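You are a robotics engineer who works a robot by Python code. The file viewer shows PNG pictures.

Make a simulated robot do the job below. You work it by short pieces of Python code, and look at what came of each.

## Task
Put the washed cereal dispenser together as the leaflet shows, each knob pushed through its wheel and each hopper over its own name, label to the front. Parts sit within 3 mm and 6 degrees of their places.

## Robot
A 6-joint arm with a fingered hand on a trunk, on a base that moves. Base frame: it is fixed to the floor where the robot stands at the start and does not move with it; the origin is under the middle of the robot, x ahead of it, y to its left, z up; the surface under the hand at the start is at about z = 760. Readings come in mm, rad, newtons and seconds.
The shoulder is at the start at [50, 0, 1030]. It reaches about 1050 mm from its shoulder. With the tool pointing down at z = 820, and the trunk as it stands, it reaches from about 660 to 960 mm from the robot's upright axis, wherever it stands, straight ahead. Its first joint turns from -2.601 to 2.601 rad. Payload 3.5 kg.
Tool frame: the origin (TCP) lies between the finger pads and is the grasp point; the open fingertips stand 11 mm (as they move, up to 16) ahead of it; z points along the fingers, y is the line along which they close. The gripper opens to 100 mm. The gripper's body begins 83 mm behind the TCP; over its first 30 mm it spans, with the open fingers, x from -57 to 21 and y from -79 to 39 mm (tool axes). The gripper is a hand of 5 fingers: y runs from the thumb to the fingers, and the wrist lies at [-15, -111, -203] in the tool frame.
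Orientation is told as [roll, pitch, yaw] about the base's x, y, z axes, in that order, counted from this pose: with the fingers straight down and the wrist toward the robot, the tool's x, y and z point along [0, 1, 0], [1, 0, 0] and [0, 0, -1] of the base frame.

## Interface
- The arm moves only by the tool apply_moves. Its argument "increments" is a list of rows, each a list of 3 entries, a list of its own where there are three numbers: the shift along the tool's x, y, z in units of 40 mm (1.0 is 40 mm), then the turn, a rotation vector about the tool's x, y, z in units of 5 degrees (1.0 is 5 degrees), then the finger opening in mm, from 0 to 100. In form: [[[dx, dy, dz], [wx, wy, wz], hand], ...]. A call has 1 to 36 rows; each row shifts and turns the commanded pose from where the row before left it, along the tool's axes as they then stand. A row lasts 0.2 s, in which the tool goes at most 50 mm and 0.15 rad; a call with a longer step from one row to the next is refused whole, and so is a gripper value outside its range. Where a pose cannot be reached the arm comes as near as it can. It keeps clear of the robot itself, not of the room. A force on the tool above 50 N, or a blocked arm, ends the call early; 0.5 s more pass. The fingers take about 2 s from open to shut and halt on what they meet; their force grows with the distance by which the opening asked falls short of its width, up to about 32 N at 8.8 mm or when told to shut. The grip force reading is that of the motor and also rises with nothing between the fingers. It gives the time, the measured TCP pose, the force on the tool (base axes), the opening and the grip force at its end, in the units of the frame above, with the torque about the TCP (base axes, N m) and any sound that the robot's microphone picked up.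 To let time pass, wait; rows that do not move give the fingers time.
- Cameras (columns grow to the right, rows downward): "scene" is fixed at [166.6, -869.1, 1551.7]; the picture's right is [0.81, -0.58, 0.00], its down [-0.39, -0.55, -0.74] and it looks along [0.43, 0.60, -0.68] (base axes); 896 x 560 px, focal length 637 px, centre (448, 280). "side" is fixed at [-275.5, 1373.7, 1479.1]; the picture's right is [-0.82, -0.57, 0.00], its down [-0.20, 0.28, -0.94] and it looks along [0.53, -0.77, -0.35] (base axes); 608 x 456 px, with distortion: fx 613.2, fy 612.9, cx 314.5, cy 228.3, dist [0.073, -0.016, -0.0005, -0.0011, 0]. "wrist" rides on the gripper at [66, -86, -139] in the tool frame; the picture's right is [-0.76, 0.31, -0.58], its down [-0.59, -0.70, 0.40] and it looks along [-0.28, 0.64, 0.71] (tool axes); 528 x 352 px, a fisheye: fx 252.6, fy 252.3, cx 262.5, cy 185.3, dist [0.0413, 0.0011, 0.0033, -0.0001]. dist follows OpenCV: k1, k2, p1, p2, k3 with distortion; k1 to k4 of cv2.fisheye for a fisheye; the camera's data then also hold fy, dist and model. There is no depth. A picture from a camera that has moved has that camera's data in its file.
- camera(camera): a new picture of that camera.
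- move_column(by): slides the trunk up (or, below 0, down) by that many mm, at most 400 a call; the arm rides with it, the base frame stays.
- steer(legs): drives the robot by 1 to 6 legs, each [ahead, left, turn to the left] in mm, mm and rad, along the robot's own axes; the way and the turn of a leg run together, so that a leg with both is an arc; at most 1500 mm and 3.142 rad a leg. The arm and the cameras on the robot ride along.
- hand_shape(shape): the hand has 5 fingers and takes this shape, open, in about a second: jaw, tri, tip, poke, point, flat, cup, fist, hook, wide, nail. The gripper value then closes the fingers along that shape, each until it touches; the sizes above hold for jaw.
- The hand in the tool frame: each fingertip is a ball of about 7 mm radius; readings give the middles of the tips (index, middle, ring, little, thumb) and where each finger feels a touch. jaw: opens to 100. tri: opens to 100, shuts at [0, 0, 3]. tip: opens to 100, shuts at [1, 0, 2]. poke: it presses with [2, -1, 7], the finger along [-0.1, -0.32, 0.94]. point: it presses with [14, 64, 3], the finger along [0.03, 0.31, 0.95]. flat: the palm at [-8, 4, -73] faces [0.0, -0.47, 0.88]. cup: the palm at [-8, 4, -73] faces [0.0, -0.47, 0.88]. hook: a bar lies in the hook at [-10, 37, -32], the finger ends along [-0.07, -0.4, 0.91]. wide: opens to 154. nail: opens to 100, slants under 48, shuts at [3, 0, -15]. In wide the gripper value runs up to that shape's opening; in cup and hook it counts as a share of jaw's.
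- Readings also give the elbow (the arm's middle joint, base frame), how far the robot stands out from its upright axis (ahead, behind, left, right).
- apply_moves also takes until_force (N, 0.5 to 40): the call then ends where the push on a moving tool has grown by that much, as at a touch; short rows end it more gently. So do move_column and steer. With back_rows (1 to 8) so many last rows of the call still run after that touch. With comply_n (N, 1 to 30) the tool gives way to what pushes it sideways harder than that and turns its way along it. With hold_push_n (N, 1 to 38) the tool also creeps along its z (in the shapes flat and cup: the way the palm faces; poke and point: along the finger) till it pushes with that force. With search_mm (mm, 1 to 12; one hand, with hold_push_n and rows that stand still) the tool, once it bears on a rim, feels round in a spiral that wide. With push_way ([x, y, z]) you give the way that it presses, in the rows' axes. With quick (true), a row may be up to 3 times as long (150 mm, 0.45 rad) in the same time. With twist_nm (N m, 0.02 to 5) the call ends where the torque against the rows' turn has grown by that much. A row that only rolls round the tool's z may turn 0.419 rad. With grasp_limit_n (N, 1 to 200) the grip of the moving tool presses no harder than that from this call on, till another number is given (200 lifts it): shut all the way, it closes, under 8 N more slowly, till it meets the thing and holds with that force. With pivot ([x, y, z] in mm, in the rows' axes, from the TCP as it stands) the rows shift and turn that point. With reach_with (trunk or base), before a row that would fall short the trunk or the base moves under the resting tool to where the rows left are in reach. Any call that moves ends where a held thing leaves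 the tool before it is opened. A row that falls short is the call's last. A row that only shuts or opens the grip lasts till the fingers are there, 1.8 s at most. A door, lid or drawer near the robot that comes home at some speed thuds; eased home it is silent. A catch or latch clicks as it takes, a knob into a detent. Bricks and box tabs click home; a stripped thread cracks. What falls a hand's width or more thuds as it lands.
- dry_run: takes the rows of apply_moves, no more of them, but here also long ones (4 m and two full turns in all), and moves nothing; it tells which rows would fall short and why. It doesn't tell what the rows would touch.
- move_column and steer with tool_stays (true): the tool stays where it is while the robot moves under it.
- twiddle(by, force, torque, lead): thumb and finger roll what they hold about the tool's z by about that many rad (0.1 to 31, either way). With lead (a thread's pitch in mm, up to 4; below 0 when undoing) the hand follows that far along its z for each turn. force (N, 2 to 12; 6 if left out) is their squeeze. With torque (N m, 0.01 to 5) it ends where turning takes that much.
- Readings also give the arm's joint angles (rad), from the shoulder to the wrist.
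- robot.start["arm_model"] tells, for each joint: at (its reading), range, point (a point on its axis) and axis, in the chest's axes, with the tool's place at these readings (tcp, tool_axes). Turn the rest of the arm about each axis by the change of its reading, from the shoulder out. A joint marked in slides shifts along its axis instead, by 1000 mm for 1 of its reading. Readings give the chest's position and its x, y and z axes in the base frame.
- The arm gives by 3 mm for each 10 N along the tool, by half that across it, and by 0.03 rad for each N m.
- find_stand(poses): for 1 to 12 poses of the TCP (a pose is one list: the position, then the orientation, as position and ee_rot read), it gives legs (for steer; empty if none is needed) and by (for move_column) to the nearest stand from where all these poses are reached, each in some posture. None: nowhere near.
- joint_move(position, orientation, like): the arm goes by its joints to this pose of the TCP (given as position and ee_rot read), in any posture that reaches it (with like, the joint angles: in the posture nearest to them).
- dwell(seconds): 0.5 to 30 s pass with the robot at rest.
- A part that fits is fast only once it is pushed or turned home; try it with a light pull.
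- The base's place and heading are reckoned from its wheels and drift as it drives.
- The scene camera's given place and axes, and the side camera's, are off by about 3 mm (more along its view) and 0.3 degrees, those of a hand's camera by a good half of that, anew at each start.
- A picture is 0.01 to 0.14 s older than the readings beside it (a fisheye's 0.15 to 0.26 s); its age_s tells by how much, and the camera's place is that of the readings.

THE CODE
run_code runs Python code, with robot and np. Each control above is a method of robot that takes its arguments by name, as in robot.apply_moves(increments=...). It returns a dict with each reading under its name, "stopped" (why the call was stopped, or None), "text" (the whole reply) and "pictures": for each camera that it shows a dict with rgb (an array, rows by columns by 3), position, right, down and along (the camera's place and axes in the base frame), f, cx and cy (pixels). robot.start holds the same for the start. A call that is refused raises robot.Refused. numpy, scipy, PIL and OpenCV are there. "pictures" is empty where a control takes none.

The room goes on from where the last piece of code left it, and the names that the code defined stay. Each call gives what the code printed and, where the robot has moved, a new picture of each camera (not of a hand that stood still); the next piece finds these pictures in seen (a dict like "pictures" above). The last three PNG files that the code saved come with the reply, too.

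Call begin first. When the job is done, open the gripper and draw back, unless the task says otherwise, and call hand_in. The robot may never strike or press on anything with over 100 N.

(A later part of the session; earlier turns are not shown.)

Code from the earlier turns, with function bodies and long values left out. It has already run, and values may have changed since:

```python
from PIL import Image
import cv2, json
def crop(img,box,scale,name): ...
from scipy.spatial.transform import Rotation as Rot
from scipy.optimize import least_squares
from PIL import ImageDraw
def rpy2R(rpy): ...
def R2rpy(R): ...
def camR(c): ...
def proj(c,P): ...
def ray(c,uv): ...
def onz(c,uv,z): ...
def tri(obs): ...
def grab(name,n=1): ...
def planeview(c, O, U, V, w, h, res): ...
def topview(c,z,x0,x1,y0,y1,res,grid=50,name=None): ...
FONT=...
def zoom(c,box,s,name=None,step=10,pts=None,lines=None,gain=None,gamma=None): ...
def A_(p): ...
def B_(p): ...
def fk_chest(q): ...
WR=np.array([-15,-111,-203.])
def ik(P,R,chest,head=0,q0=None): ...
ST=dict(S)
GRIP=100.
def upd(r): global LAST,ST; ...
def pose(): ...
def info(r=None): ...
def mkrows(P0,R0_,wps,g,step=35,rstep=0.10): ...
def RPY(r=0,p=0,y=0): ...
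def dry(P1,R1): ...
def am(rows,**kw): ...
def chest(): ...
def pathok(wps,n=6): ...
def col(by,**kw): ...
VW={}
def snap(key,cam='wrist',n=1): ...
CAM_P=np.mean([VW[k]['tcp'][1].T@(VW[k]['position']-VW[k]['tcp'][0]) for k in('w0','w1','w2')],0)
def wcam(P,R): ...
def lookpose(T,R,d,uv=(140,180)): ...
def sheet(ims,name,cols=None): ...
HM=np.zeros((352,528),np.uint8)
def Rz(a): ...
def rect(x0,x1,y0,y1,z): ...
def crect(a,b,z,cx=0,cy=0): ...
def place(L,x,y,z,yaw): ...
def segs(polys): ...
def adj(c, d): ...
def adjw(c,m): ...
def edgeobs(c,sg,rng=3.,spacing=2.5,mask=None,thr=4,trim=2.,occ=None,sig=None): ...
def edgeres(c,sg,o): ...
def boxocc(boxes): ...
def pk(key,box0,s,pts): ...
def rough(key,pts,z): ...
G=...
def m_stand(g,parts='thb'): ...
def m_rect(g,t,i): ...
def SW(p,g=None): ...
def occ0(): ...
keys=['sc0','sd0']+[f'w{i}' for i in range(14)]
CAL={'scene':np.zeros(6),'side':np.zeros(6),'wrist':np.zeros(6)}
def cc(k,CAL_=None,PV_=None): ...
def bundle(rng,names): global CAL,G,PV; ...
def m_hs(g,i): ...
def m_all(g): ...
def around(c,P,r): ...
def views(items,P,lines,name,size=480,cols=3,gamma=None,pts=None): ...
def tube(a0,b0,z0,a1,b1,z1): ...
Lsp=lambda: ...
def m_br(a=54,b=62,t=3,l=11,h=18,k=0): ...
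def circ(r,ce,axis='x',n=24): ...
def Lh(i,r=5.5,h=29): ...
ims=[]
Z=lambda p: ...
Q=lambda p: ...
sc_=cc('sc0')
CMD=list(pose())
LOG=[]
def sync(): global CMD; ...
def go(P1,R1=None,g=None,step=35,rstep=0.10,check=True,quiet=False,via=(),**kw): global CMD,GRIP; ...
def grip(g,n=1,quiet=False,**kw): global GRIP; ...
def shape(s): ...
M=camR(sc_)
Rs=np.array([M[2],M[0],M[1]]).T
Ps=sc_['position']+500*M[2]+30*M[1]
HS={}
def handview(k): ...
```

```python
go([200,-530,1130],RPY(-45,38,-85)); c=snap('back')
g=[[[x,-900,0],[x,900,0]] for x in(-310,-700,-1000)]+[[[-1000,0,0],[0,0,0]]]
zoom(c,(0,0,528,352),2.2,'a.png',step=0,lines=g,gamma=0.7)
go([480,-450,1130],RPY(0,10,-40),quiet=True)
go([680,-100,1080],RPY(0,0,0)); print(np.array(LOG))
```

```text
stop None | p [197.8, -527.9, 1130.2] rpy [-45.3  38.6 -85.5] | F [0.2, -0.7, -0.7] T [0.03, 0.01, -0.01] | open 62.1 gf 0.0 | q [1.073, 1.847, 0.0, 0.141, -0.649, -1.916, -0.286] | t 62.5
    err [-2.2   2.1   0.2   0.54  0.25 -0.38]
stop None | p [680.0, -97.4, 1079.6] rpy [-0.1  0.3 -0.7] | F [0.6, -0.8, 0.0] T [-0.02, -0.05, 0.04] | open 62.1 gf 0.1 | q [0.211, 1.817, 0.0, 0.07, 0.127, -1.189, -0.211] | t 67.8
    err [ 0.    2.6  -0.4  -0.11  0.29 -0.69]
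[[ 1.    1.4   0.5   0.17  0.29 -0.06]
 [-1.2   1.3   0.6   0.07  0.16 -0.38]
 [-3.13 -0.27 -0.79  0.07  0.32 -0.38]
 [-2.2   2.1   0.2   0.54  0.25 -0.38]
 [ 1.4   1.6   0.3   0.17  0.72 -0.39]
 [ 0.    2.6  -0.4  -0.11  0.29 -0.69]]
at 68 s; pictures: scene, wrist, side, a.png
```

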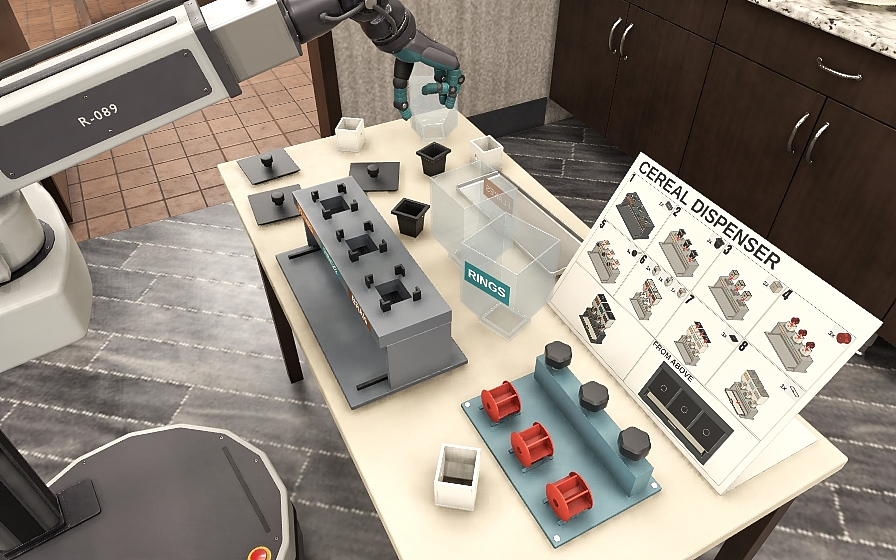

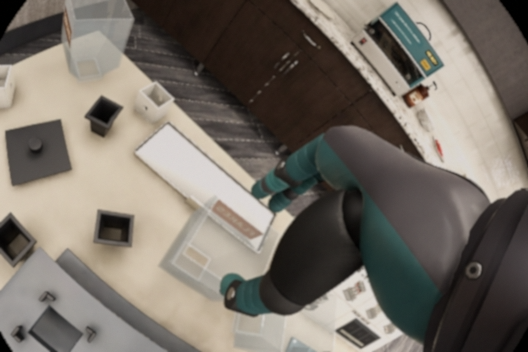

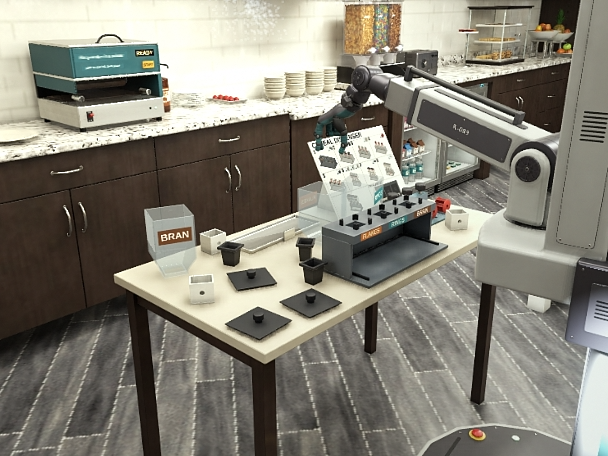

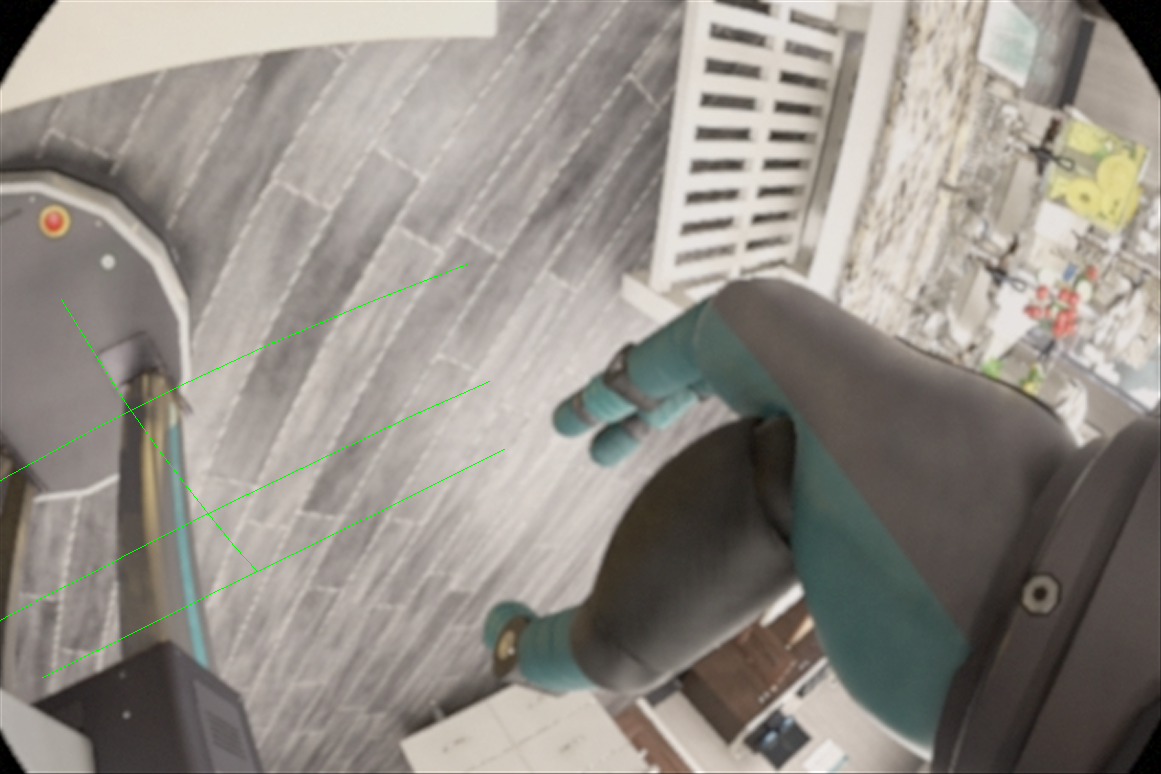

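```python
from scipy.spatial import ConvexHull
def T_(P,R): T=np.eye(4); T[:3,:3]=R; T[:3,3]=P; return T
def Tp(x,y,z,a): return T_([x,y,z],Rz(a))
def ap(T,L): return np.array(L,float)@T[:3,:3].T+T[:3,3]
def dT(d,about):  # world-frame twist about a point
    r=Rot.from_rotvec(np.radians(d[3:])).as_matrix(); return T_(about+d[:3]-r@about,r)
def hull(pts): return np.unique(ConvexHull(np.array(pts,float)).equations.round(6),axis=0)
def boxp(a0,b0,z0,a1,b1,z1,cx=0,cy=0): return np.r_[crect(a0,b0,z0,cx,cy)[:4],crect(a1,b1,z1,cx,cy)[:4]]
class Mod:
    def __init__(s,lines,solids): s.lines=lines; s.sg=segs(lines); s.pts=solids; s.h=[hull(p) for p in solids]
def hitp(E,o,P,shrink=0.4):
    n=E[:,:3]; d0=n@o+E[:,3]+shrink; dd=(P-o)@n.T
    with np.errstate(divide='ignore',invalid='ignore'): t=-d0/dd
    tn=np.where(dd<0,t,-np.inf).max(1); tf=np.where(dd>0,t,np.inf).min(1)
    return (tn<tf)&(tn<1)&(tf>0)
MOD={}; OBJ={}
def occ_objs(objs,extra=None):
    def f(o,P):
        hit=np.zeros(len(P),bool)
        for m,T in objs:
            Ti=np.linalg.inv(T); oo=ap(Ti,o); PP=ap(Ti,P)
            for E in MOD[m].h: hit|=hitp(E,oo,PP)
        if extra is not None: hit|=extra(o,P)
        return hit
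    return f
def hand_caps(T,tips):
    C=[]; tips=np.array(tips,float); t=tips[4]
    j1=t+[0,-11,-22]; j2=np.array([0,min(-30,t[1]*0.3-32),-57]); C+=[(t,j1,10),(j1,j2,12),(j2,[0,-27,-95],18)]
    for i,x in enumerate((8,-10,-27,-42)):
        t=tips[i]; k=np.array([x,28,-85.])
        if t[2]>-25: j=np.array([t[0],t[1]*0.45+33,-38]); C+=[(t,j,13),(j,k,14)]
        else: j=np.array([t[0],25,t[2]]); C+=[(t,j,11),(j,k,12)]
    C+=[([-15,15,-90],[-15,-60,-135],42),([-15,-60,-135],[-15,-111,-203],52)]
    return [(ap(T,a),ap(T,b),r) for a,b,r in C]
def occ_caps(C):
    S_=np.concatenate([np.linspace(a,b,8) for a,b,r in C]); rr=np.repeat([r for a,b,r in C],8)
    def f(o,P):
        d=P-o; L=np.linalg.norm(d,axis=1); d=d/L[:,None]; v=S_-o; s=np.clip(d@v.T,0,L[:,None])
        return (((v*v).sum(1)[None]-2*s*(d@v.T)+s*s)<rr**2).any(1)
    return f
ZT=760.
MOD['spout']=Mod(tube(52,60,56.7,52,60,53.7)+tube(38,46,53.7,29,37,0)+[crect(38,46,56.7)],[boxp(52,60,56.7,52,60,53.7),boxp(38,46,53.7,29,37,0)])
MOD['hous']=Mod(tube(52,60,58.4,52,60,0)+[crect(43.5,52.2,58.4)],[boxp(52,60,58.4,52,60,0)])
MOD['lid']=Mod([crect(114,114,8)],[boxp(114,114,8,114,114,5),boxp(24,24,8,24,24,30)])
g=G; zs=g['st_z']-ZT
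MOD['stand']=Mod([rect(g['st_x0'],g['st_x1'],-g['st_hy'],g['st_hy'],zs)]+[crect(g['ho_a'],g['ho_b'],zs,0,k*g['pitch']) for k in(1,0,-1)]+[rect(g['ba_x0'],g['ba_x1'],-g['ba_hy'],g['ba_hy'],g['ba_z']-ZT)],
   [boxp(115,401,zs,115,401,zs-22,2.5),boxp(100,398,zs-22,100,398,8,10),boxp(203,404,8,203,404,0,-10)]+[boxp(12,12,zs,12,12,zs+19,sx*24.5,sy*28.5+k*g['pitch']) for sx in(1,-1) for sy in(1,-1) for k in(1,0,-1)])
MOD['rack']=Mod([rect(-90,90,-123.2,123.2,3.9)[[2,3,0,1]]],[boxp(36,225,0,36,225,54,66),boxp(50,220,54,50,220,98,52),boxp(48,220,4,48,220,60,-45)])
MOD['hop']=Mod([crect(114,114,160)],[boxp(116,116,162,116,116,55),boxp(116,116,55,52,60,0)])
OBJ={'stand':('stand',Tp(g['st_x'],g['st_y'],ZT,g['st_a'])),'rack':('rack',Tp(g['ra_x'],g['ra_y'],ZT,g['ra_a']))}
for i in(1,2,3):
    for t,m in(('sp','spout'),('hs','hous'),('li','lid')): OBJ[f'{t}{i}']=(m,Tp(g[f'{t}{i}_x'],g[f'{t}{i}_y'],ZT,g[f'{t}{i}_a']))
def robust(r,s=0.4): r=r/s; return np.sign(r)*np.sqrt(2*np.log1p(r*r/2))*0.5
def vmask(c): return HM if c.get('cam')=='wrist' and 'tips' not in c else None
def fitp(fn,p,free,cams,rngs=(3,2,1.2),occ=None,prior=None,thr=4,quiet=False,spacing=2.5):
    p=dict(p); p0=dict(p)
    for rng in rngs:
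        sg=segs(fn(p)); obs=[edgeobs(c,sg,rng,spacing,vmask(c),occ=occ(p) if occ else None,thr=thr) for c in cams]
        def f(x):
            q=dict(p); q.update(zip(free,x)); sg=segs(fn(q))
            return np.concatenate([robust(edgeres(c,sg,o)) for c,o in zip(cams,obs)]+[[(q[n]-p0[n])/(prior or {}).get(n,10) for n in free]])
        s=least_squares(f,[p[n] for n in free]); p.update(zip(free,s.x))
    sg=segs(fn(p))
    if not quiet: print({k:round(float(v),1) for k,v in p.items()},[(len(o),round(float(np.median(np.abs(edgeres(c,sg,o)))),2) if len(o) else 0) for c,o in zip(cams,obs)])
    return p
CC={k:cc(k) for k in keys}
for n,obs in[('R top near',[('sc0',(540+0,0))])][:0]: pass
ZB=lambda p:(210+p[0]/2.6,100+p[1]/2.6)
for a,b in[((654,371),(178,582)),((806,449),(386,622)),((908,361),(430,426)),((769,292),(229,368))]: print('rings',tri([(CC['sc0'],ZB(a)),(CC['w9'],(b[0]/2.2,b[1]/2.2))]))
for a,b in[((571,198),(972-726,526)),((655,277),(1146-726,650)),((702,157),(1103-726,360))]: print('flakes',tri([(CC['sc0'],ZB(a)),(CC['w10'],(b[0]/2.2,b[1]/2.2))]))
for a,b in[((290,31),(1216-726,68)),((413,36),(1368-726,83)),((459,117),(1425-726,228)),((327,117),(1266-726,238))]: print('bran',tri([(CC['w1'],(a[0]/2.5,a[1]/2.5)),(CC['w12'],(b[0]/2.2,b[1]/2.2))]))
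for a,b in[((145,47),(1079-726,153)),((60,128),(985-726,232)),((350,319),(1270-726,487))]: print('tray',tri([(CC['w9'],(a[0]/2.2,a[1]/2.2)),(CC['w10'],(b[0]/2.2,b[1]/2.2))]))
for k,uv in[('sc0',(217,164.5)),('sc0',(847,458)),('w11',(287/2.2,42/2.2)),('w13',(16,137)),('w7',(1103/3.5,1108/3.5))]: print('table',onz(CC[k],uv,760))
```

```text
rings (array([ 626.02, -264.92,  941.01]), [0.5, 0.6])
rings (array([ 651.21, -369.85,  942.57]), [1.9, 2.4])
rings (array([ 751.16, -348.65,  944.67]), [0.0, 0.0])
rings (array([ 731.88, -242.71,  939.81]), [0.3, 0.5])
flakes (array([689.19, -86.77, 942.22]), [0.1, 0.1])
flakes (array([ 682.26, -193.47,  943.11]), [1.0, 1.4])
flakes (array([796.73, -91.52, 937.84]), [0.2, 0.3])
bran (array([933.  , 367.79, 941.37]), [0.1, 0.2])
bran (array([1030.86,  314.19,  941.31]), [0.1, 0.1])
bran (array([974.2 , 218.57, 941.41]), [0.1, 0.1])
bran (array([876.47, 272.92, 942.75]), [0.9, 1.4])
tray (array([971.78,  55.32, 773.34]), [0.0, 0.0])
tray (array([858.5 ,  63.42, 776.24]), [0.0, 0.0])
tray (array([ 836.31, -270.2 ,  759.83]), [0.0, 0.0])
table [470.12 471.91 760.  ]
table [ 919.24 -795.46  760.  ]
table [1085.13  394.65  760.  ]
table [471.32 475.36 760.  ]
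table [ 304.86 -712.77  760.  ]
at 68 s; pictures: none, as the robot has not moved
```

```python
HP=dict(w=109.5,z=941,r_x=689.5,r_y=-306.5,r_a=11.5,f_x=740,f_y=-143,f_a=176.8,b_x=953.6,b_y=293.3,b_a=-29.5)
fn=lambda p:[place(crect(p['w'],p['w'],p['z']),p[n+'_x'],p[n+'_y'],0,p[n+'_a']) for n in 'rfb']
HP=fitp(fn,HP,list(HP),[CC[k] for k in('sc0','sd0','w1','w2','w3','w4','w9','w10','w11','w12')],rngs=(2,1.5,1),thr=2.5)
def Lhop(w=111,H=181,zf=62,a=52,b=60,zn=6,a2=42,b2=50): return tube(w,w,H,w,w,zf)+tube(w,w,zf,a,b,zn)[1:]+[crect(a2,b2,0)]
def Th(n): return Tp(HP[n+'_x'],HP[n+'_y'],ZT,HP[n+'_a'])
ims=[]
for n,k,r in[('r','sc0',75),('b','sd0',40),('b','sc0',50)]:
    c=CC[k]; ims.append(zoom(c,around(c,ap(Th(n),[0,0,90]),r),500/(2*r),step=0,lines=[ap(Th(n),l) for l in Lhop()],gain=True))
for n,k,r in[('r','sc0',32),('b','sd0',20),('r','w6',40)]:
    c=CC[k]; ims.append(zoom(c,around(c,ap(Th(n),[0,0,10]),r),500/(2*r),step=0,gain=True))
sheet(ims,'a.png',3)
TB=dict(x=695,y=-160,a=-7.9,l=620,w=1200)
TB=fitp(lambda p:[place(crect(p['l'],p['w'],760),p['x'],p['y'],0,p['a'])],dict(x=695,y=-160,a=-7.9,l=620,w=1200),list(TB),[CC[k] for k in keys],rngs=(6,3,1.5),occ=lambda p:occ_objs(list(OBJ.values())),spacing=2)
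```

```text
{'w': 110.2, 'z': 940.6, 'r_x': 690.4, 'r_y': -306.1, 'r_a': 12.2, 'f_x': 740.3, 'f_y': -144.0, 'f_a': 176.9, 'b_x': 957.2, 'b_y': 294.7, 'b_a': -29.7} [(130, 0.21), (106, 0.37), (89, 0.24), (55, 0.19), (36, 0.11), (39, 0.14), (60, 0.36), (56, 0.27), (34, 0.33), (48, 0.39)]
{'x': 695.5, 'y': -158.7, 'a': -7.9, 'l': 621.4, 'w': 1203.6} [(43, 0.37), (44, 0.27), (14, 0.43), (13, 0.23), (13, 0.27), (13, 0.61), (8, 0.39), (11, 0.2), (3, 0.24), (5, 0.4), (1, 1.3), (7, 0.14), (8, 0.23), (12, 0.22), (14, 0.3), (19, 0.17)]
at 68 s; pictures: a.png
```

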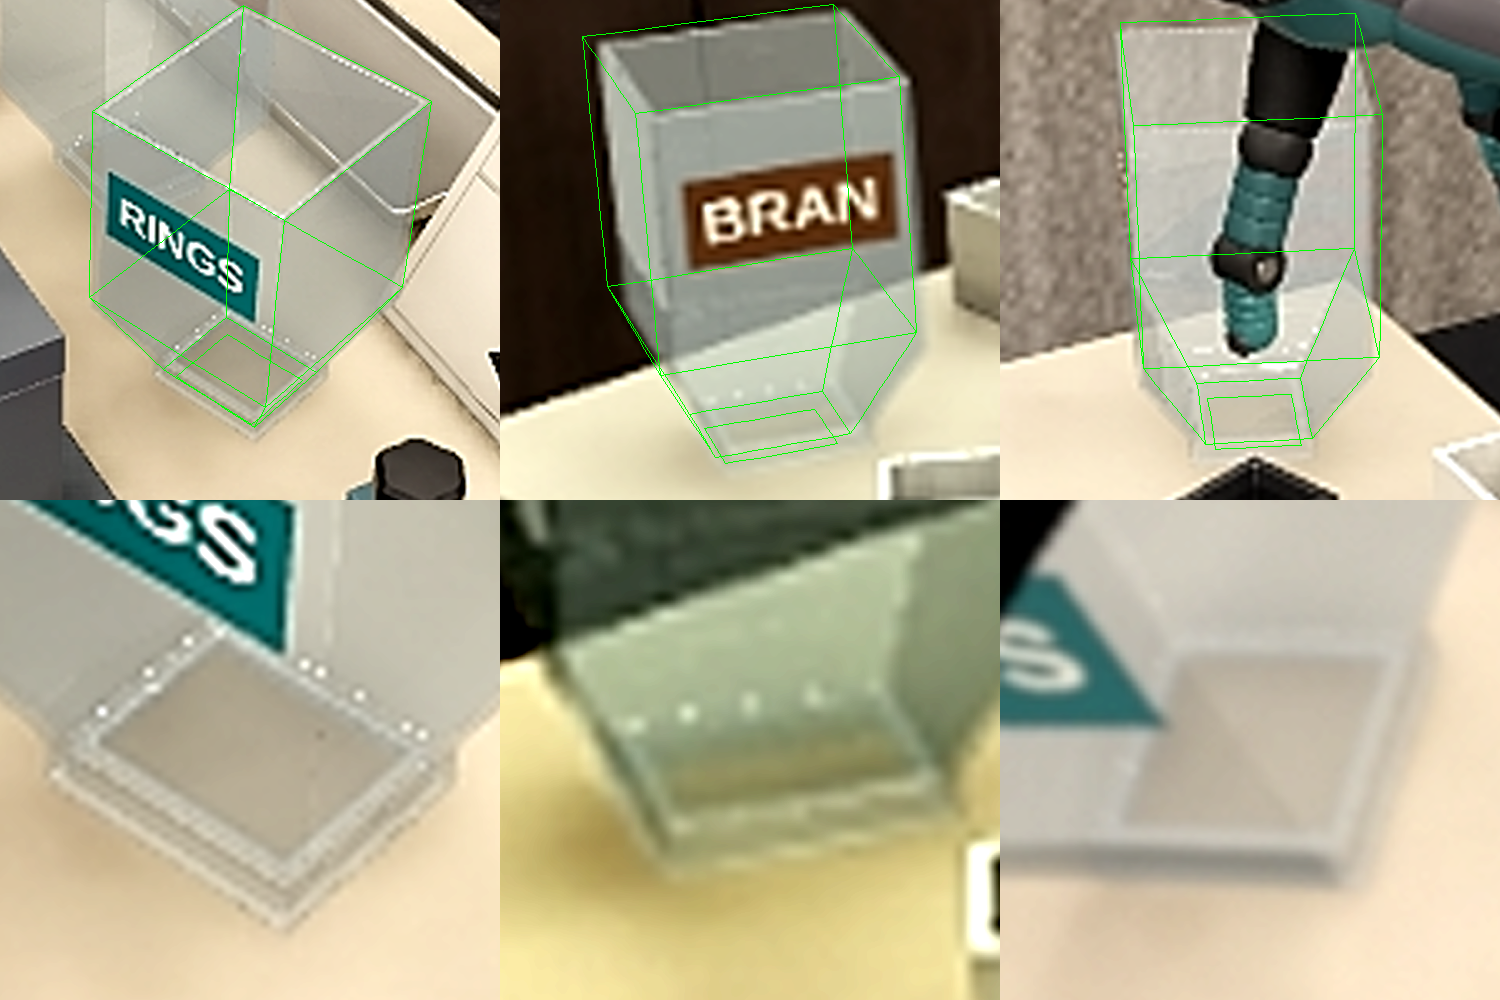

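```python
def chain(a,b,ra,rb=None,sp=None):
    rb=rb or ra; a=np.array(a,float); b=np.array(b,float); n=max(2,int(np.linalg.norm(b-a)/(sp or 0.6*min(ra,rb)))+1)
    return np.c_[np.linspace(a,b,n),np.linspace(ra,rb,n)]
def hand_sph(shape_='tri',o=60):
    h=o/2+7.5; S_=[]
    t=np.array([0,-h,3.]); sl=np.interp(o,[0,60,100,154],[13,9,0,-12]); j1=t+[0,-sl,-23]; j2=np.array([0,np.interp(o,[0,60,100,154],[-35,-44,-45,-52]),-57])
    S_+=[chain(t,j1,7.5,8.5),chain(j1,j2,8.5,11),chain(j2,[0,-27,-92],12,16)]
    xs={'tri':(8.5,-8.5),'tip':(1.5,),'nail':(1.5,),'jaw':(6,-11,-28,-43),'wide':(6,-11,-28,-43)}[shape_]
    for i,x in enumerate((11,-7,-25,-43)):
        k=np.array([x,28,-82.])
        if i<len(xs):
            t=np.array([xs[i],h,3.5 if i<3 else -17]); j=np.array([(xs[i]+x)/2,np.interp(o,[0,15,60,100,154],[35,41,55,62,75]) if shape_ not in('tip','nail') else 22+o*.3,-38.]); d=t+(j-t)*0.4
            S_+=[chain(t,j,7.5,10),chain(j,k,10,11)]
        else:
            t=np.array([(0,-9,-23.5,-33.5)[i],-16,(0,-33,-41,-49)[i]]); j=np.array([x+2,22,t[2]]); S_+=[chain(t,j,7.5,10),chain(j,k,10,11)]
    for x in(5,-10,-25,-40): S_+=[chain([x,22,-90],[x,-40,-118],16,19)]
    S_+=[chain([-15,-48,-122],[-15,-75,-157],40,42),chain([-15,-85,-170],[-15,-111,-203],48,60),np.array([[66,-86,-139,20.]])]
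    return np.concatenate(S_)
def arm_sph(T,ch=None):
    c,h=ch or chest(); sh=c+Rz(np.degrees(h))@[50,0,0]; w=ap(T,WR); d=(w-sh); L=np.linalg.norm(d); d/=L
    return np.concatenate([chain(w,w-d*130,55,55),chain(w-d*130,sh+d*350,62),chain(sh+d*350,sh,85)])
def drawsph(c,S_,box,s):
    I=zoom(c,box,s,step=0); m=np.zeros((I.height,I.width),np.uint8)
    for p in S_:
        u,v=(proj(c,p[:3])[0]-box[:2])*s; r=p[3]*c['f']/((p[:3]-c['position'])@c['along'])*s; cv2.circle(m,(int(u),int(v)),int(r),1,-1)
    im=np.array(I); cs,_=cv2.findContours(m,cv2.RETR_LIST,cv2.CHAIN_APPROX_NONE); cv2.drawContours(im,cs,-1,(0,255,0),1); return Image.fromarray(im)
def wsph(T,S_): return np.c_[ap(T,S_[:,:3]),S_[:,3]]
snap('h_sd','side'); snap('h_sc','scene')
ims=[]
for k,box,s in[('htri60',(60,0,560,360),1.5),('h_sc',(220,0,500,200),2.68),('h_sd',(300,40,550,220),3)]:
    c=cc(k); T=T_(*c['tcp']); ims.append(drawsph(c,np.r_[wsph(T,hand_sph('tri',60)),arm_sph(T)],box,s))
ims.append(zoom(cc('h_sd'),(300,50,400,160),4.9,step=0,gamma=0.6,pts=[ap(T_(*pose()),CAM_P)]))
sheet(ims,'a.png',2)
```

```text
at 68 s; pictures: a.png
```

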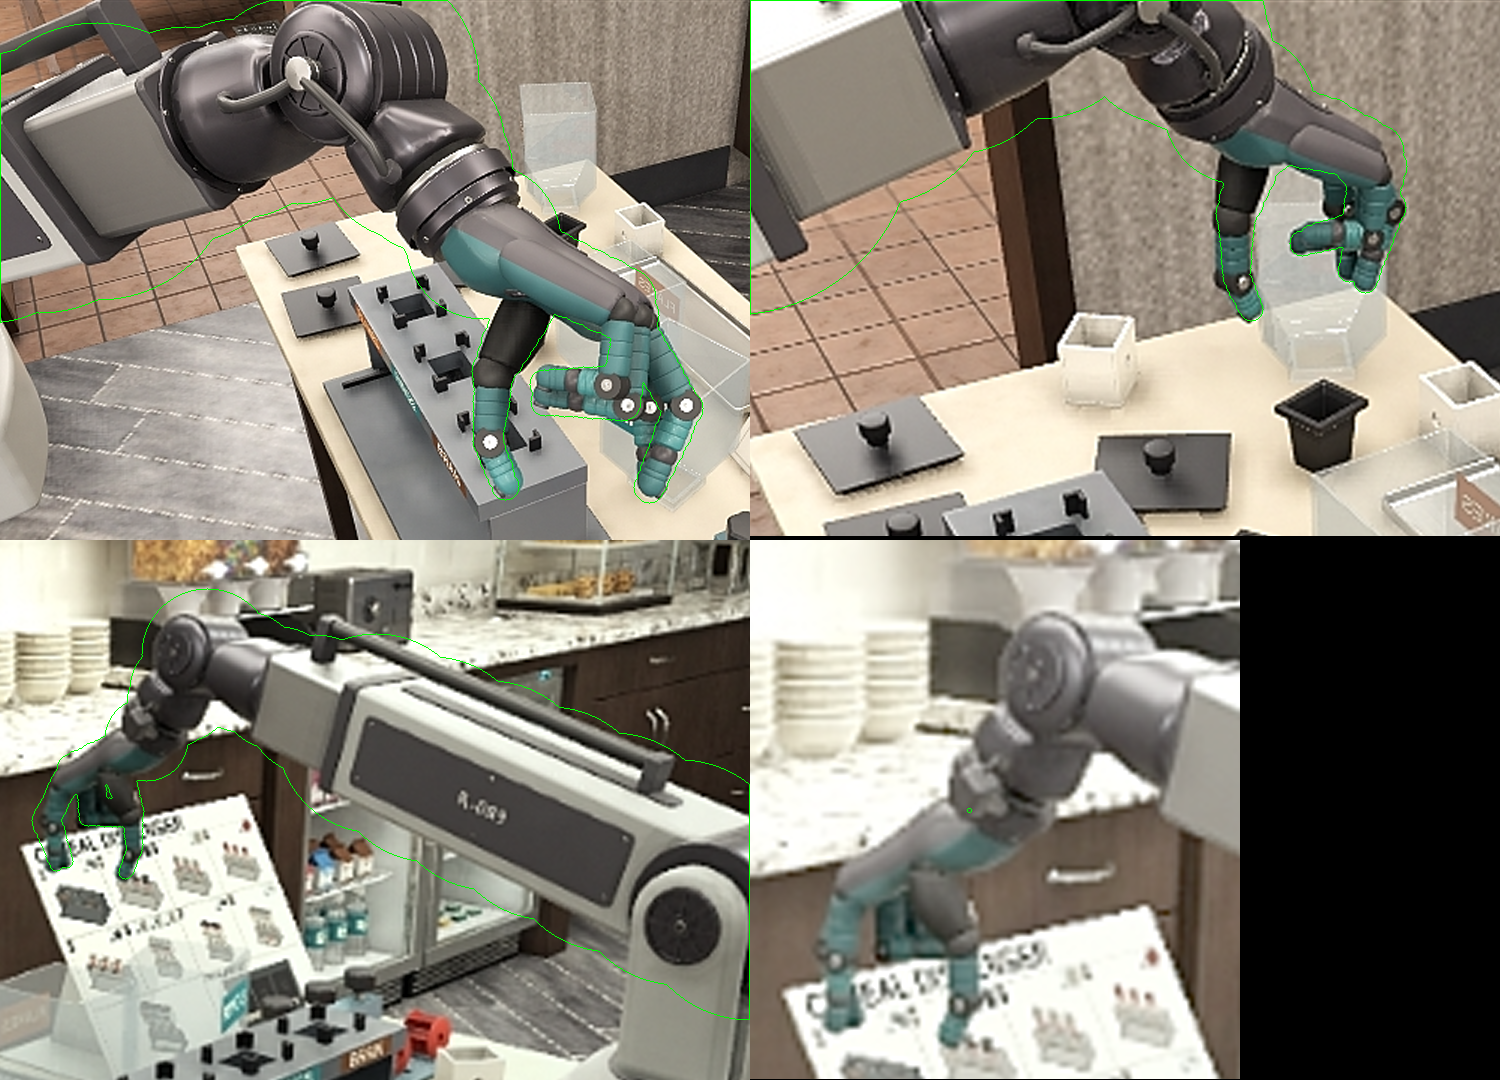

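```python
MOD['hop']=Mod([crect(110.2,110.2,180.6)],[boxp(112,112,181,112,112,60),boxp(112,112,60,58,66,10),boxp(58,66,10,58,66,0)])
HP.update(b_x=954.5,b_y=293)
for n in'rfb': OBJ['hop'+n]=('hop',Th(n))
MOD['table']=Mod([np.linspace(a,b,6) for a,b in segs([crect(TB['l'],TB['w'],0)])],[boxp(TB['l'],TB['w'],0,TB['l'],TB['w'],-30)]); OBJ['table']=('table',Tp(TB['x'],TB['y'],ZT,TB['a']))
lp=np.array([[922.8,-333.7,1024],[860.1,-749.2,1028],[774.6,-321.1,760],[720.6,-729,760]]); Rl=Rz(-7.9)
MOD['leaf']=Mod([lp[[0,1]]],[np.r_[lp,lp[:2]+[10,0,0],lp[2:]+[190,-26,0]]]); OBJ['leaf']=('leaf',np.eye(4))
MOD['tray']=Mod([crect(113,335,13)],[boxp(115,338,13,115,338,0),boxp(6,50,0,6,50,36,-60)]); OBJ['tray']=('tray',Tp(903,-106,ZT,-4.3))
def clear(T,shape_='tri',o=60,skip=(),ch=None,extra=None,top=3,arm=True):
    S_=wsph(T,hand_sph(shape_,o))
    if extra is not None: S_=np.r_[S_,wsph(T,extra)]
    if arm: S_=np.r_[S_,arm_sph(T,ch)]
    out=[]
    for k,(m,To) in OBJ.items():
        if k in skip: continue
        p=ap(np.linalg.inv(To),S_[:,:3]); best=(1e9,None)
        for E in MOD[m].h:
            D=p@E[:,:3].T+E[:,3]; d=np.where(D.max(1)>0,np.minimum(np.sqrt((np.maximum(D,0)**2).sum(1)),D.max(1)*1.6),D.max(1))-S_[:,3]; i=d.argmin()
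            if d[i]<best[0]: best=(d[i],i)
        out.append((round(float(best[0]),1),k,ap(np.linalg.inv(T),S_[best[1],:3]).round().astype(int).tolist()))
    return sorted(out)[:top]
OFF=np.eye(4)   # world <- readings
def rpose(): return T_(np.array(ST['position'],float),rpy2R(ST['ee_rot']))
def pose(): T=OFF@rpose(); return T[:3,3],T[:3,:3]
def chest():
    ax=OFF[:3,:3]@np.array(ST['chest axes'][0]); return ap(OFF,ST['chest position']),float(np.arctan2(ax[1],ax[0]))
c0=adjw(dict(wcam(np.zeros(3),np.eye(3)),tcp=(np.zeros(3),np.eye(3))),CAL['wrist'])
# mean hand-eye from all survey views
Es=[np.linalg.inv(T_(*VW[k]['tcp']))@T_(VW[k]['position'],camR(VW[k]).T) for k in keys[2:]]
Em=T_(np.mean([e[:3,3] for e in Es],0),Rot.from_matrix([e[:3,:3] for e in Es]).mean().as_matrix()); print(Em[:3,3],np.std([e[:3,3] for e in Es],0))
HE=T_(Em[:3,3]+CAL['wrist'][:3],Rot.from_rotvec(np.radians(CAL['wrist'][3:])).as_matrix()@Em[:3,:3])
def setcam(c,Tt):
    o=dict(c); E=Tt@HE; o['position']=E[:3,3]; o['right'],o['down'],o['along']=E[:3,:3].T; o['T']=Tt; return o
HELD=None; STATIC=['stand','li1','li2','li3','rack','table','sp1','sp2','sp3']
def occ_all(Tt,tips,held=True,skip=()):
    objs=[v for k,v in OBJ.items() if k not in skip]
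    if HELD and held: objs=objs+[(HELD[1],Tt@HELD[2])]
    return occ_objs(objs,occ_caps(hand_caps(Tt,tips)))
def static_sg(): return np.concatenate([ap(OBJ[k][1],MOD[OBJ[k][0]].sg) for k in STATIC if k in OBJ])
def diff(T1,T0): return np.r_[T1[:3,3]-T0[:3,3],np.degrees(Rot.from_matrix(T1[:3,:3]@T0[:3,:3].T).as_rotvec())]
def wsnap(n=1):
    c=grab('wrist',n); c['cam']='wrist'; c['tips']=ST['fingertips']; c['Traw']=T_(c['position'],camR(c).T)@np.linalg.inv(Em); return c
def locate(n=1,wide=False,apply=True,quiet=False,c=None):
    global CMD,OFF,WC
    c=c or wsnap(n); Tr=T_(*CMD)
    dd=diff(OFF@c['Traw'],Tr)+diff(T_(*pose()),Tr); T0=dT(dd/3,Tr[:3,3])@Tr; d=np.zeros(6); sg=static_sg()
    sig=np.array([8,8,1,.2,.2,.8]) if wide else np.array([1.5,1.5,1,.2,.2,.25])
    for rng in((7,5,3,1.5,1.2) if wide else(3,1.5,1.2)):
        T=dT(d,T0[:3,3])@T0; o=edgeobs(setcam(c,T),sg,rng,3,occ=occ_all(T,c['tips']))
        s=least_squares(lambda d:np.r_[robust(edgeres(setcam(c,dT(d,T0[:3,3])@T0),sg,o),max(.4,rng/4)),d/sig],d); d=s.x
    T=dT(d,T0[:3,3])@T0; WC=setcam(c,T); cov=np.sqrt(np.diag(np.linalg.inv(s.jac.T@s.jac)))
    if not quiet: print('locate n',len(o),'med',np.median(np.abs(edgeres(WC,sg,o))).round(2),'corr',diff(T,Tr),'sd',cov)
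    if apply:
        CMD=[T[:3,3].copy(),T[:3,:3].copy()]
        e=(diff(T,OFF@c['Traw'])+diff(T,T_(*pose())))/2; e[3:5]=0; e[2]*=0.3 if wide else 1
        OFF=dT(e*(1 if wide else 0.35),T[:3,3])@OFF
    return WC
def fsnap(name,n=1):
    c=grab(name,n); c['cam']=name; return adj(c,CAL[name])
def fitobj(m,T0,cams,dof='xyzabc',rngs=(3,2,1.2),sig=(4,4,4,4,4,4),skip=(),Tt=None,quiet=False,thr=4,wts=None,about=None):
    idx=['xyzabc'.index(k) for k in dof]; d=np.zeros(6); sg0=MOD[m].sg; sig=np.array(sig,float)
    ce=ap(T0,sg0.reshape(-1,3).mean(0) if about is None else about); Tt=T_(*CMD) if Tt is None else Tt; wts=wts or [1]*len(cams)
    hc=occ_caps(hand_caps(Tt,ST['fingertips']))
    for rng in rngs:
        T=dT(d,ce)@T0; oc=occ_objs([v for k,v in OBJ.items() if k not in skip]+[(m,T)],hc)
        obs=[edgeobs(c,ap(T,sg0),rng,2,occ=oc,thr=thr,trim=1.5) for c in cams]
        def f(x):
            dd=np.zeros(6); dd[idx]=x; sg=ap(dT(dd,ce)@T0,sg0)
            return np.concatenate([w*robust(edgeres(c,sg,o),max(.4,rng/5)) for c,o,w in zip(cams,obs,wts)]+[x/sig[idx]])
        s=least_squares(f,d[idx]); d[idx]=s.x
    T=dT(d,ce)@T0; sg=ap(T,sg0)
    if not quiet: print('fit',m,'d',d,'sd',np.sqrt(np.diag(np.linalg.inv(s.jac.T@s.jac))),[(len(o),round(float(np.median(np.abs(edgeres(c,sg,o)))),2) if len(o) else 0) for c,o in zip(cams,obs)])
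    return T
def desc(T): return np.r_[T[:3,3],Rot.from_matrix(T[:3,:3]).as_euler('xyz',degrees=True)]
def vis_lines(c,m,T):
    out=[]; oc=occ_objs([(m,T)])
    for a,b in ap(T,MOD[m].sg):
        P=np.linspace(a,b,7); h=oc(c['position'],(P[1:]+P[:-1])/2)
        if not h.any(): out.append(np.array([a,b]))
        else: out+=[P[i:i+2] for i in range(6) if not h[i]]
    return out
def show(cams,objs,P,name='a.png',mm=70,size=460,gamma=None,lines=(),gain=None):
    ims=[]
    for c in cams:
        r=int(mm*c['f']/np.linalg.norm(np.array(P)-c['position'])); L=list(lines)
        for m,T in objs: L+=vis_lines(c,m,T)
        ims.append(zoom(c,around(c,P,r),size/(2*r),step=0,lines=L,gamma=gamma,gain=gain))
    sheet(ims,name,min(3,len(ims)))
def yawof(T): return float(np.degrees(np.arctan2(T[1,0],T[0,0])))
for n in('sp1','sp2','sp3'):
    T=OBJ[n][1]
    for k in(0,-90,90):
        Tt=T_(ap(T,[0,0,54]),RPY(0,0,yawof(T)+k)); print(n,yawof(T)+k,ik(Tt[:3,3],Tt[:3,:3],*chest()),clear(Tt,'tri',75,skip=[n]))
sync(); go([700,2,1000],RPY(0,0,28.4),g=76); locate()
```

```text
[  65.8   -85.87 -139.11] [0.73 0.87 0.79]
sp1 28.42597067878854 (array([ 0.11,  1.34,  0.  ,  0.1 ,  0.48, -0.84, -0.84]), True) [(14.3, 'hopf', [-40, -40, -118]), (19.3, 'stand', [66, -86, -139]), (43.0, 'table', [8, 45, 4])]
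sp1 -61.574029321211455 (array([-0.16,  1.35,  0.  ,  0.13, -0.66, -1.19,  1.44]), True) [(23.5, 'hopf', [-8, 53, -24]), (28.6, 'stand', [-15, -48, -122]), (43.0, 'table', [9, 45, 4])]
sp1 118.42597067878854 (array([ 0.12,  1.39,  0.  ,  0.25,  0.52, -1.77, -2.18]), True) [(-7.7, 'hopf', [66, -86, -139]), (43.0, 'table', [8, 45, 4]), (47.1, 'stand', [8, 45, 4])]
sp2 -77.37504897326053 (array([-0.33,  1.41,  0.  ,  0.35, -0.64, -1.5 ,  1.75]), False) [(-7.6, 'hopb', [66, -86, -139]), (43.0, 'table', [8, 45, 4]), (48.8, 'tray', [-9, 45, 4])]
sp2 -167.37504897326053 (array([-0.21,  1.43,  0.  ,  0.47, -0.01, -2.07,  3.13]), False) [(12.6, 'hopb', [-15, -85, -170]), (42.1, 'hs3', [0, -50, -15]), (43.0, 'table', [8, 45, 4])]
sp2 12.624951026739467 (array([-0.16,  1.39,  0.  ,  0.25,  0.05, -0.74, -0.08]), True) [(36.0, 'hs3', [-8, 52, -20]), (43.0, 'table', [9, 45, 4]), (45.8, 'hopb', [10, 58, -38])]
sp3 -6.945994573321196 (array([-0.27,  1.28,  0.  , -0.01, -0.36, -0.7 ,  0.6 ]), False) [(5.4, 'stand', [-40, 22, -90]), (43.0, 'table', [9, 45, 4]), (56.1, 'li2', [0, -45, 3])]
sp3 -96.9459945733212 (array([-0.41,  1.35,  0.  ,  0.12, -0.55, -1.69,  2.13]), True) [(-5.5, 'stand', [-8, 58, -38]), (43.0, 'table', [8, 45, 4]), (47.8, 'li2', [0, -45, 3])]
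sp3 83.0540054266788 (array([-0.01,  1.33,  0.  ,  0.08,  0.67, -1.3 , -1.61]), True) [(-2.3, 'stand', [-15, -48, -122]), (42.5, 'li2', [8, 45, 4]), (43.0, 'table', [8, 45, 4])]
stop None | p [698.0, 2.2, 999.3] rpy [ 0.2 -0.1 28.7] | F [-0.8, 0.7, -0.2] T [0.02, 0.05, -0.02] | open 75.3 gf 0.0 | q [0.119, 1.663, 0.0, 0.086, 0.398, -1.147, -0.689] | t 70.1
    err [-2.    0.2  -0.7   0.23  0.06  0.31]
locate n 507 med 0.27 corr [-0.03  1.24 -2.03  0.14  0.23  0.48] sd [0.26 0.18 0.35 0.05 0.07 0.04]
at 70 s; pictures: scene, wrist, side
```

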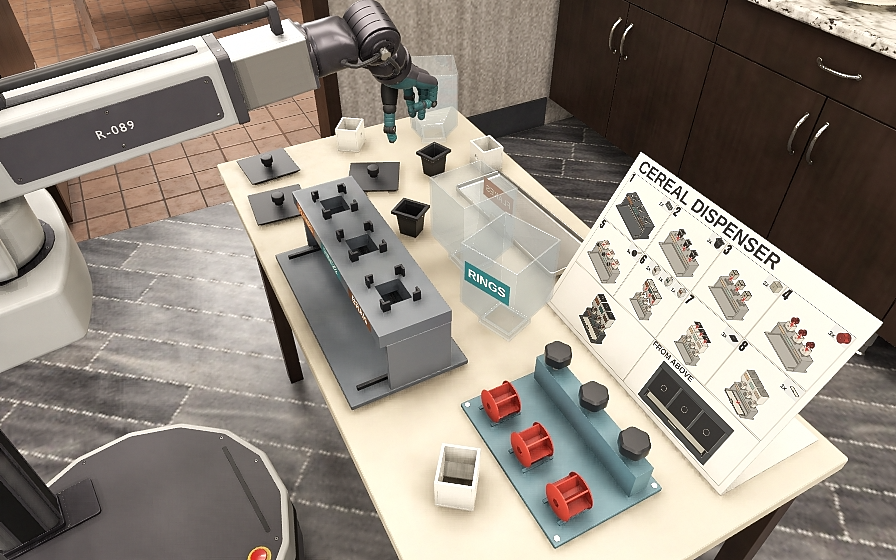

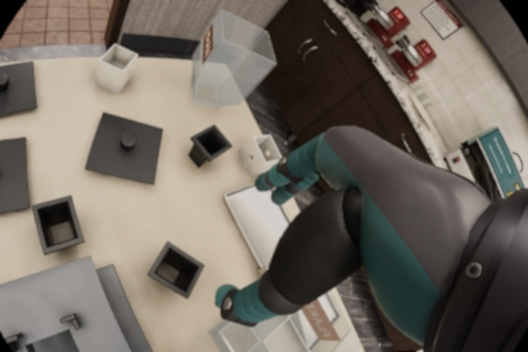

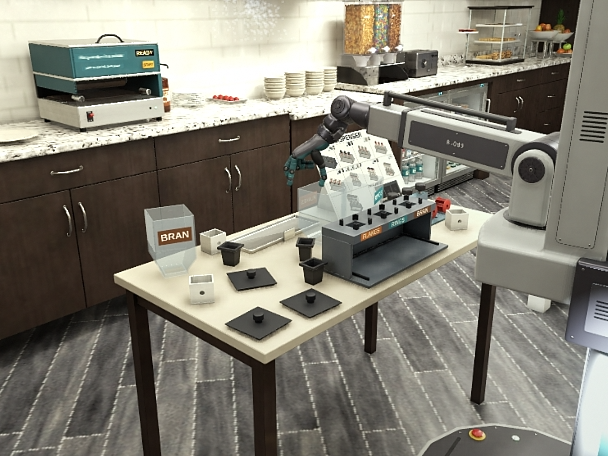

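```python
T=OBJ['sp1'][1]; R=RPY(0,0,yawof(T)); Pg=ap(T,[0,0,54])
go(Pg+[0,0,45],R,step=25); c=locate()
T=fitobj('spout',T,[c,fsnap('scene')],'xyc',skip=['sp1']); OBJ['sp1']=('spout',T)
Pg=ap(T,[0,0,54]); R=RPY(0,0,yawof(T))
go(Pg,R,step=10,until_force=4); c=locate(); cs=fsnap('scene')
tips=ap(T_(*CMD),ST['fingertips'])
show([c,cs,fsnap('side')],[('spout',T)],Pg,mm=65,lines=[circ(7,t,'z') for t in tips[[0,1,4]]],gamma=0.7)
```

```text
stop None | p [701.0, -2.2, 861.8] rpy [ 0.3  0.  28.4] | F [0.0, 0.4, -0.3] T [0.01, 0.02, -0.01] | open 75.3 gf 0.0 | q [0.122, 1.419, 0.0, 0.093, 0.457, -0.923, -0.801] | t 71.9
    err [ 0.8  -4.02  2.28  0.25  0.14 -0.02]
locate n 350 med 0.3 corr [ 1.8  -3.57 -0.7   0.3   0.19  0.12] sd [0.13 0.13 0.25 0.06 0.06 0.04]
fit spout d [-0.49 -0.22  0.    0.    0.   -0.85] sd [0.14 0.12 0.33] [(114, 0.45), (109, 0.26)]
stop stopped in row 5: the force on the tool changed by as much as was asked; the commanded pose now lies on the row's line, as far along as the tool got | p [699.0, 1.4, 829.4] rpy [-0.1 -0.1 27.4] | F [-0.2, 0.2, 1.1] T [-0.01, 0.03, -0.04] | open 75.4 gf 0.1 | q [0.112, 1.363, 0.0, 0.093, 0.457, -0.857, -0.805] | t 74.0
    touch: [-, -, -, -, [-1.2, -49.5, 12.0]]
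    err [-0.28 -0.26 14.08 -0.02 -0.08 -0.06]
locate n 218 med 0.27 corr [-0.15  1.26 -1.27 -0.12  0.15  0.12] sd [0.17 0.27 0.43 0.1  0.08 0.06]
at 74 s; pictures: scene, wrist, side, a.png
```

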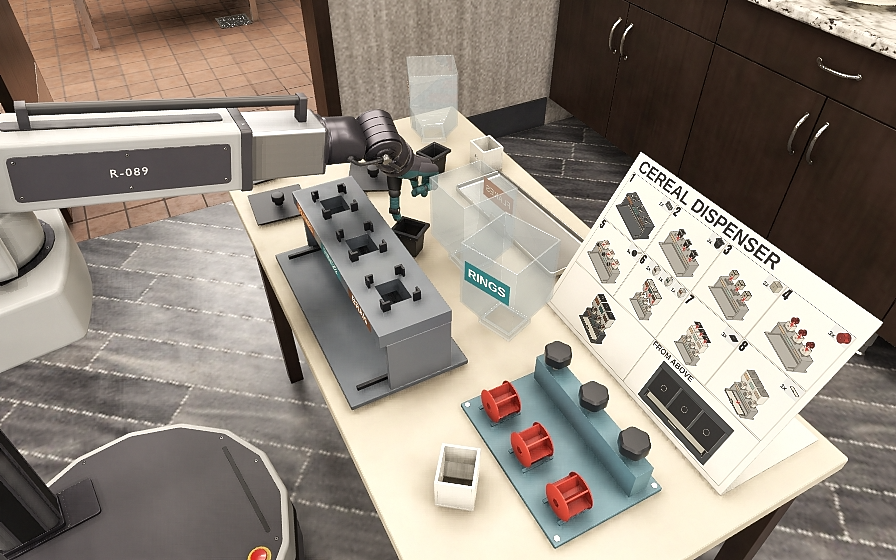

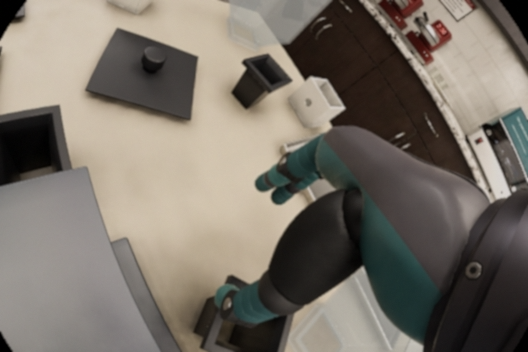

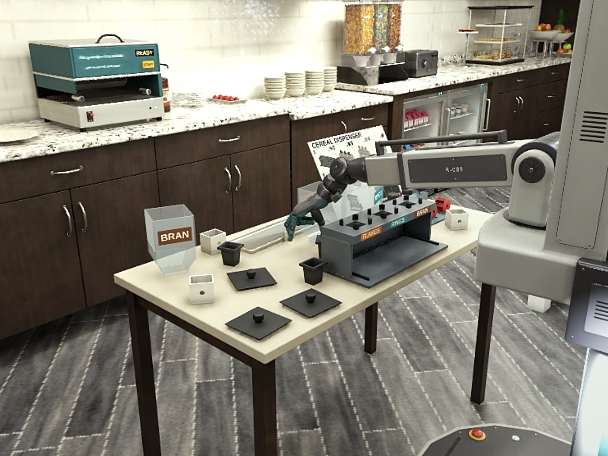

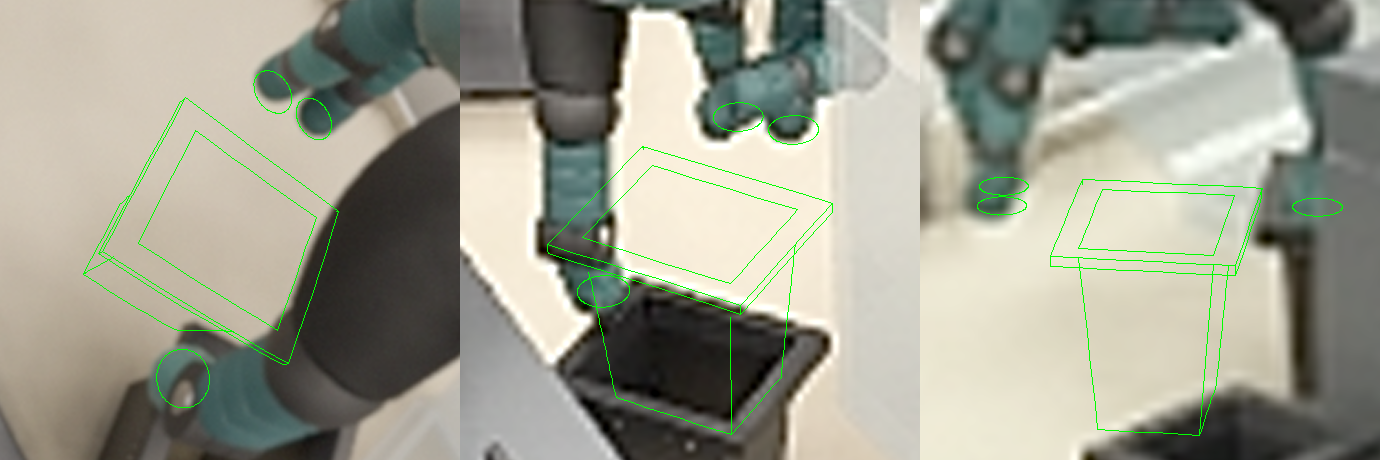

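```python
print(ST['text'])
sd=fsnap('side',2)
sheet([zoom(cs,(340,130,470,280),4.6,step=20,gamma=0.8),zoom(sd,(270,190,350,280),7.5,step=20,gamma=0.7)],'a.png')
zoom(c,(120,200,360,352),4,'b.png',step=20,gamma=0.6)
```

```text
time: 74.0
position: [699.0, 1.4, 829.4]
ee_rot: [-0.001, -0.001, 0.479]
wrist_force: [-0.2, 0.2, 1.1]
wrist_torque: [-0.01, 0.03, -0.04]
opening: 75.4
gripper_force: 0.1
shape: tri
fingertips: [[7.6, 42.9, 4.0], [-8.8, 45.0, 4.5], [-24.1, -16.8, -41.4], [-33.5, -16.3, -48.6], [-0.4, -45.5, 3.1]]
touch: [-, -, -, -, [-1.2, -49.5, 12.0]]
joint angles: [0.112, 1.363, 0.0, 0.093, 0.457, -0.857, -0.805]
elbow: [510.7, -50.6, 1054.5]
joints allow a turn about the tool's z of: [3.142, -2.269]
trunk travel left (down, up): [-645.0, 65.0]
robot x, y, heading: [2.8, -2.9, -0.0]
stands out: [768.0, 310.0, 310.0, 310.0]
chest position: [-0.8, -0.3, 1151.0]
chest axes: [[1.0, 0.0, 0.0007], [0.0, 1.0, -0.0006], [-0.0007, 0.0006, 1.0]]
stopped in row 5: the force on the tool changed by as much as was asked; the commanded pose now lies on the row's line, as far along as the tool got
at 74 s; pictures: a.png, b.png
```

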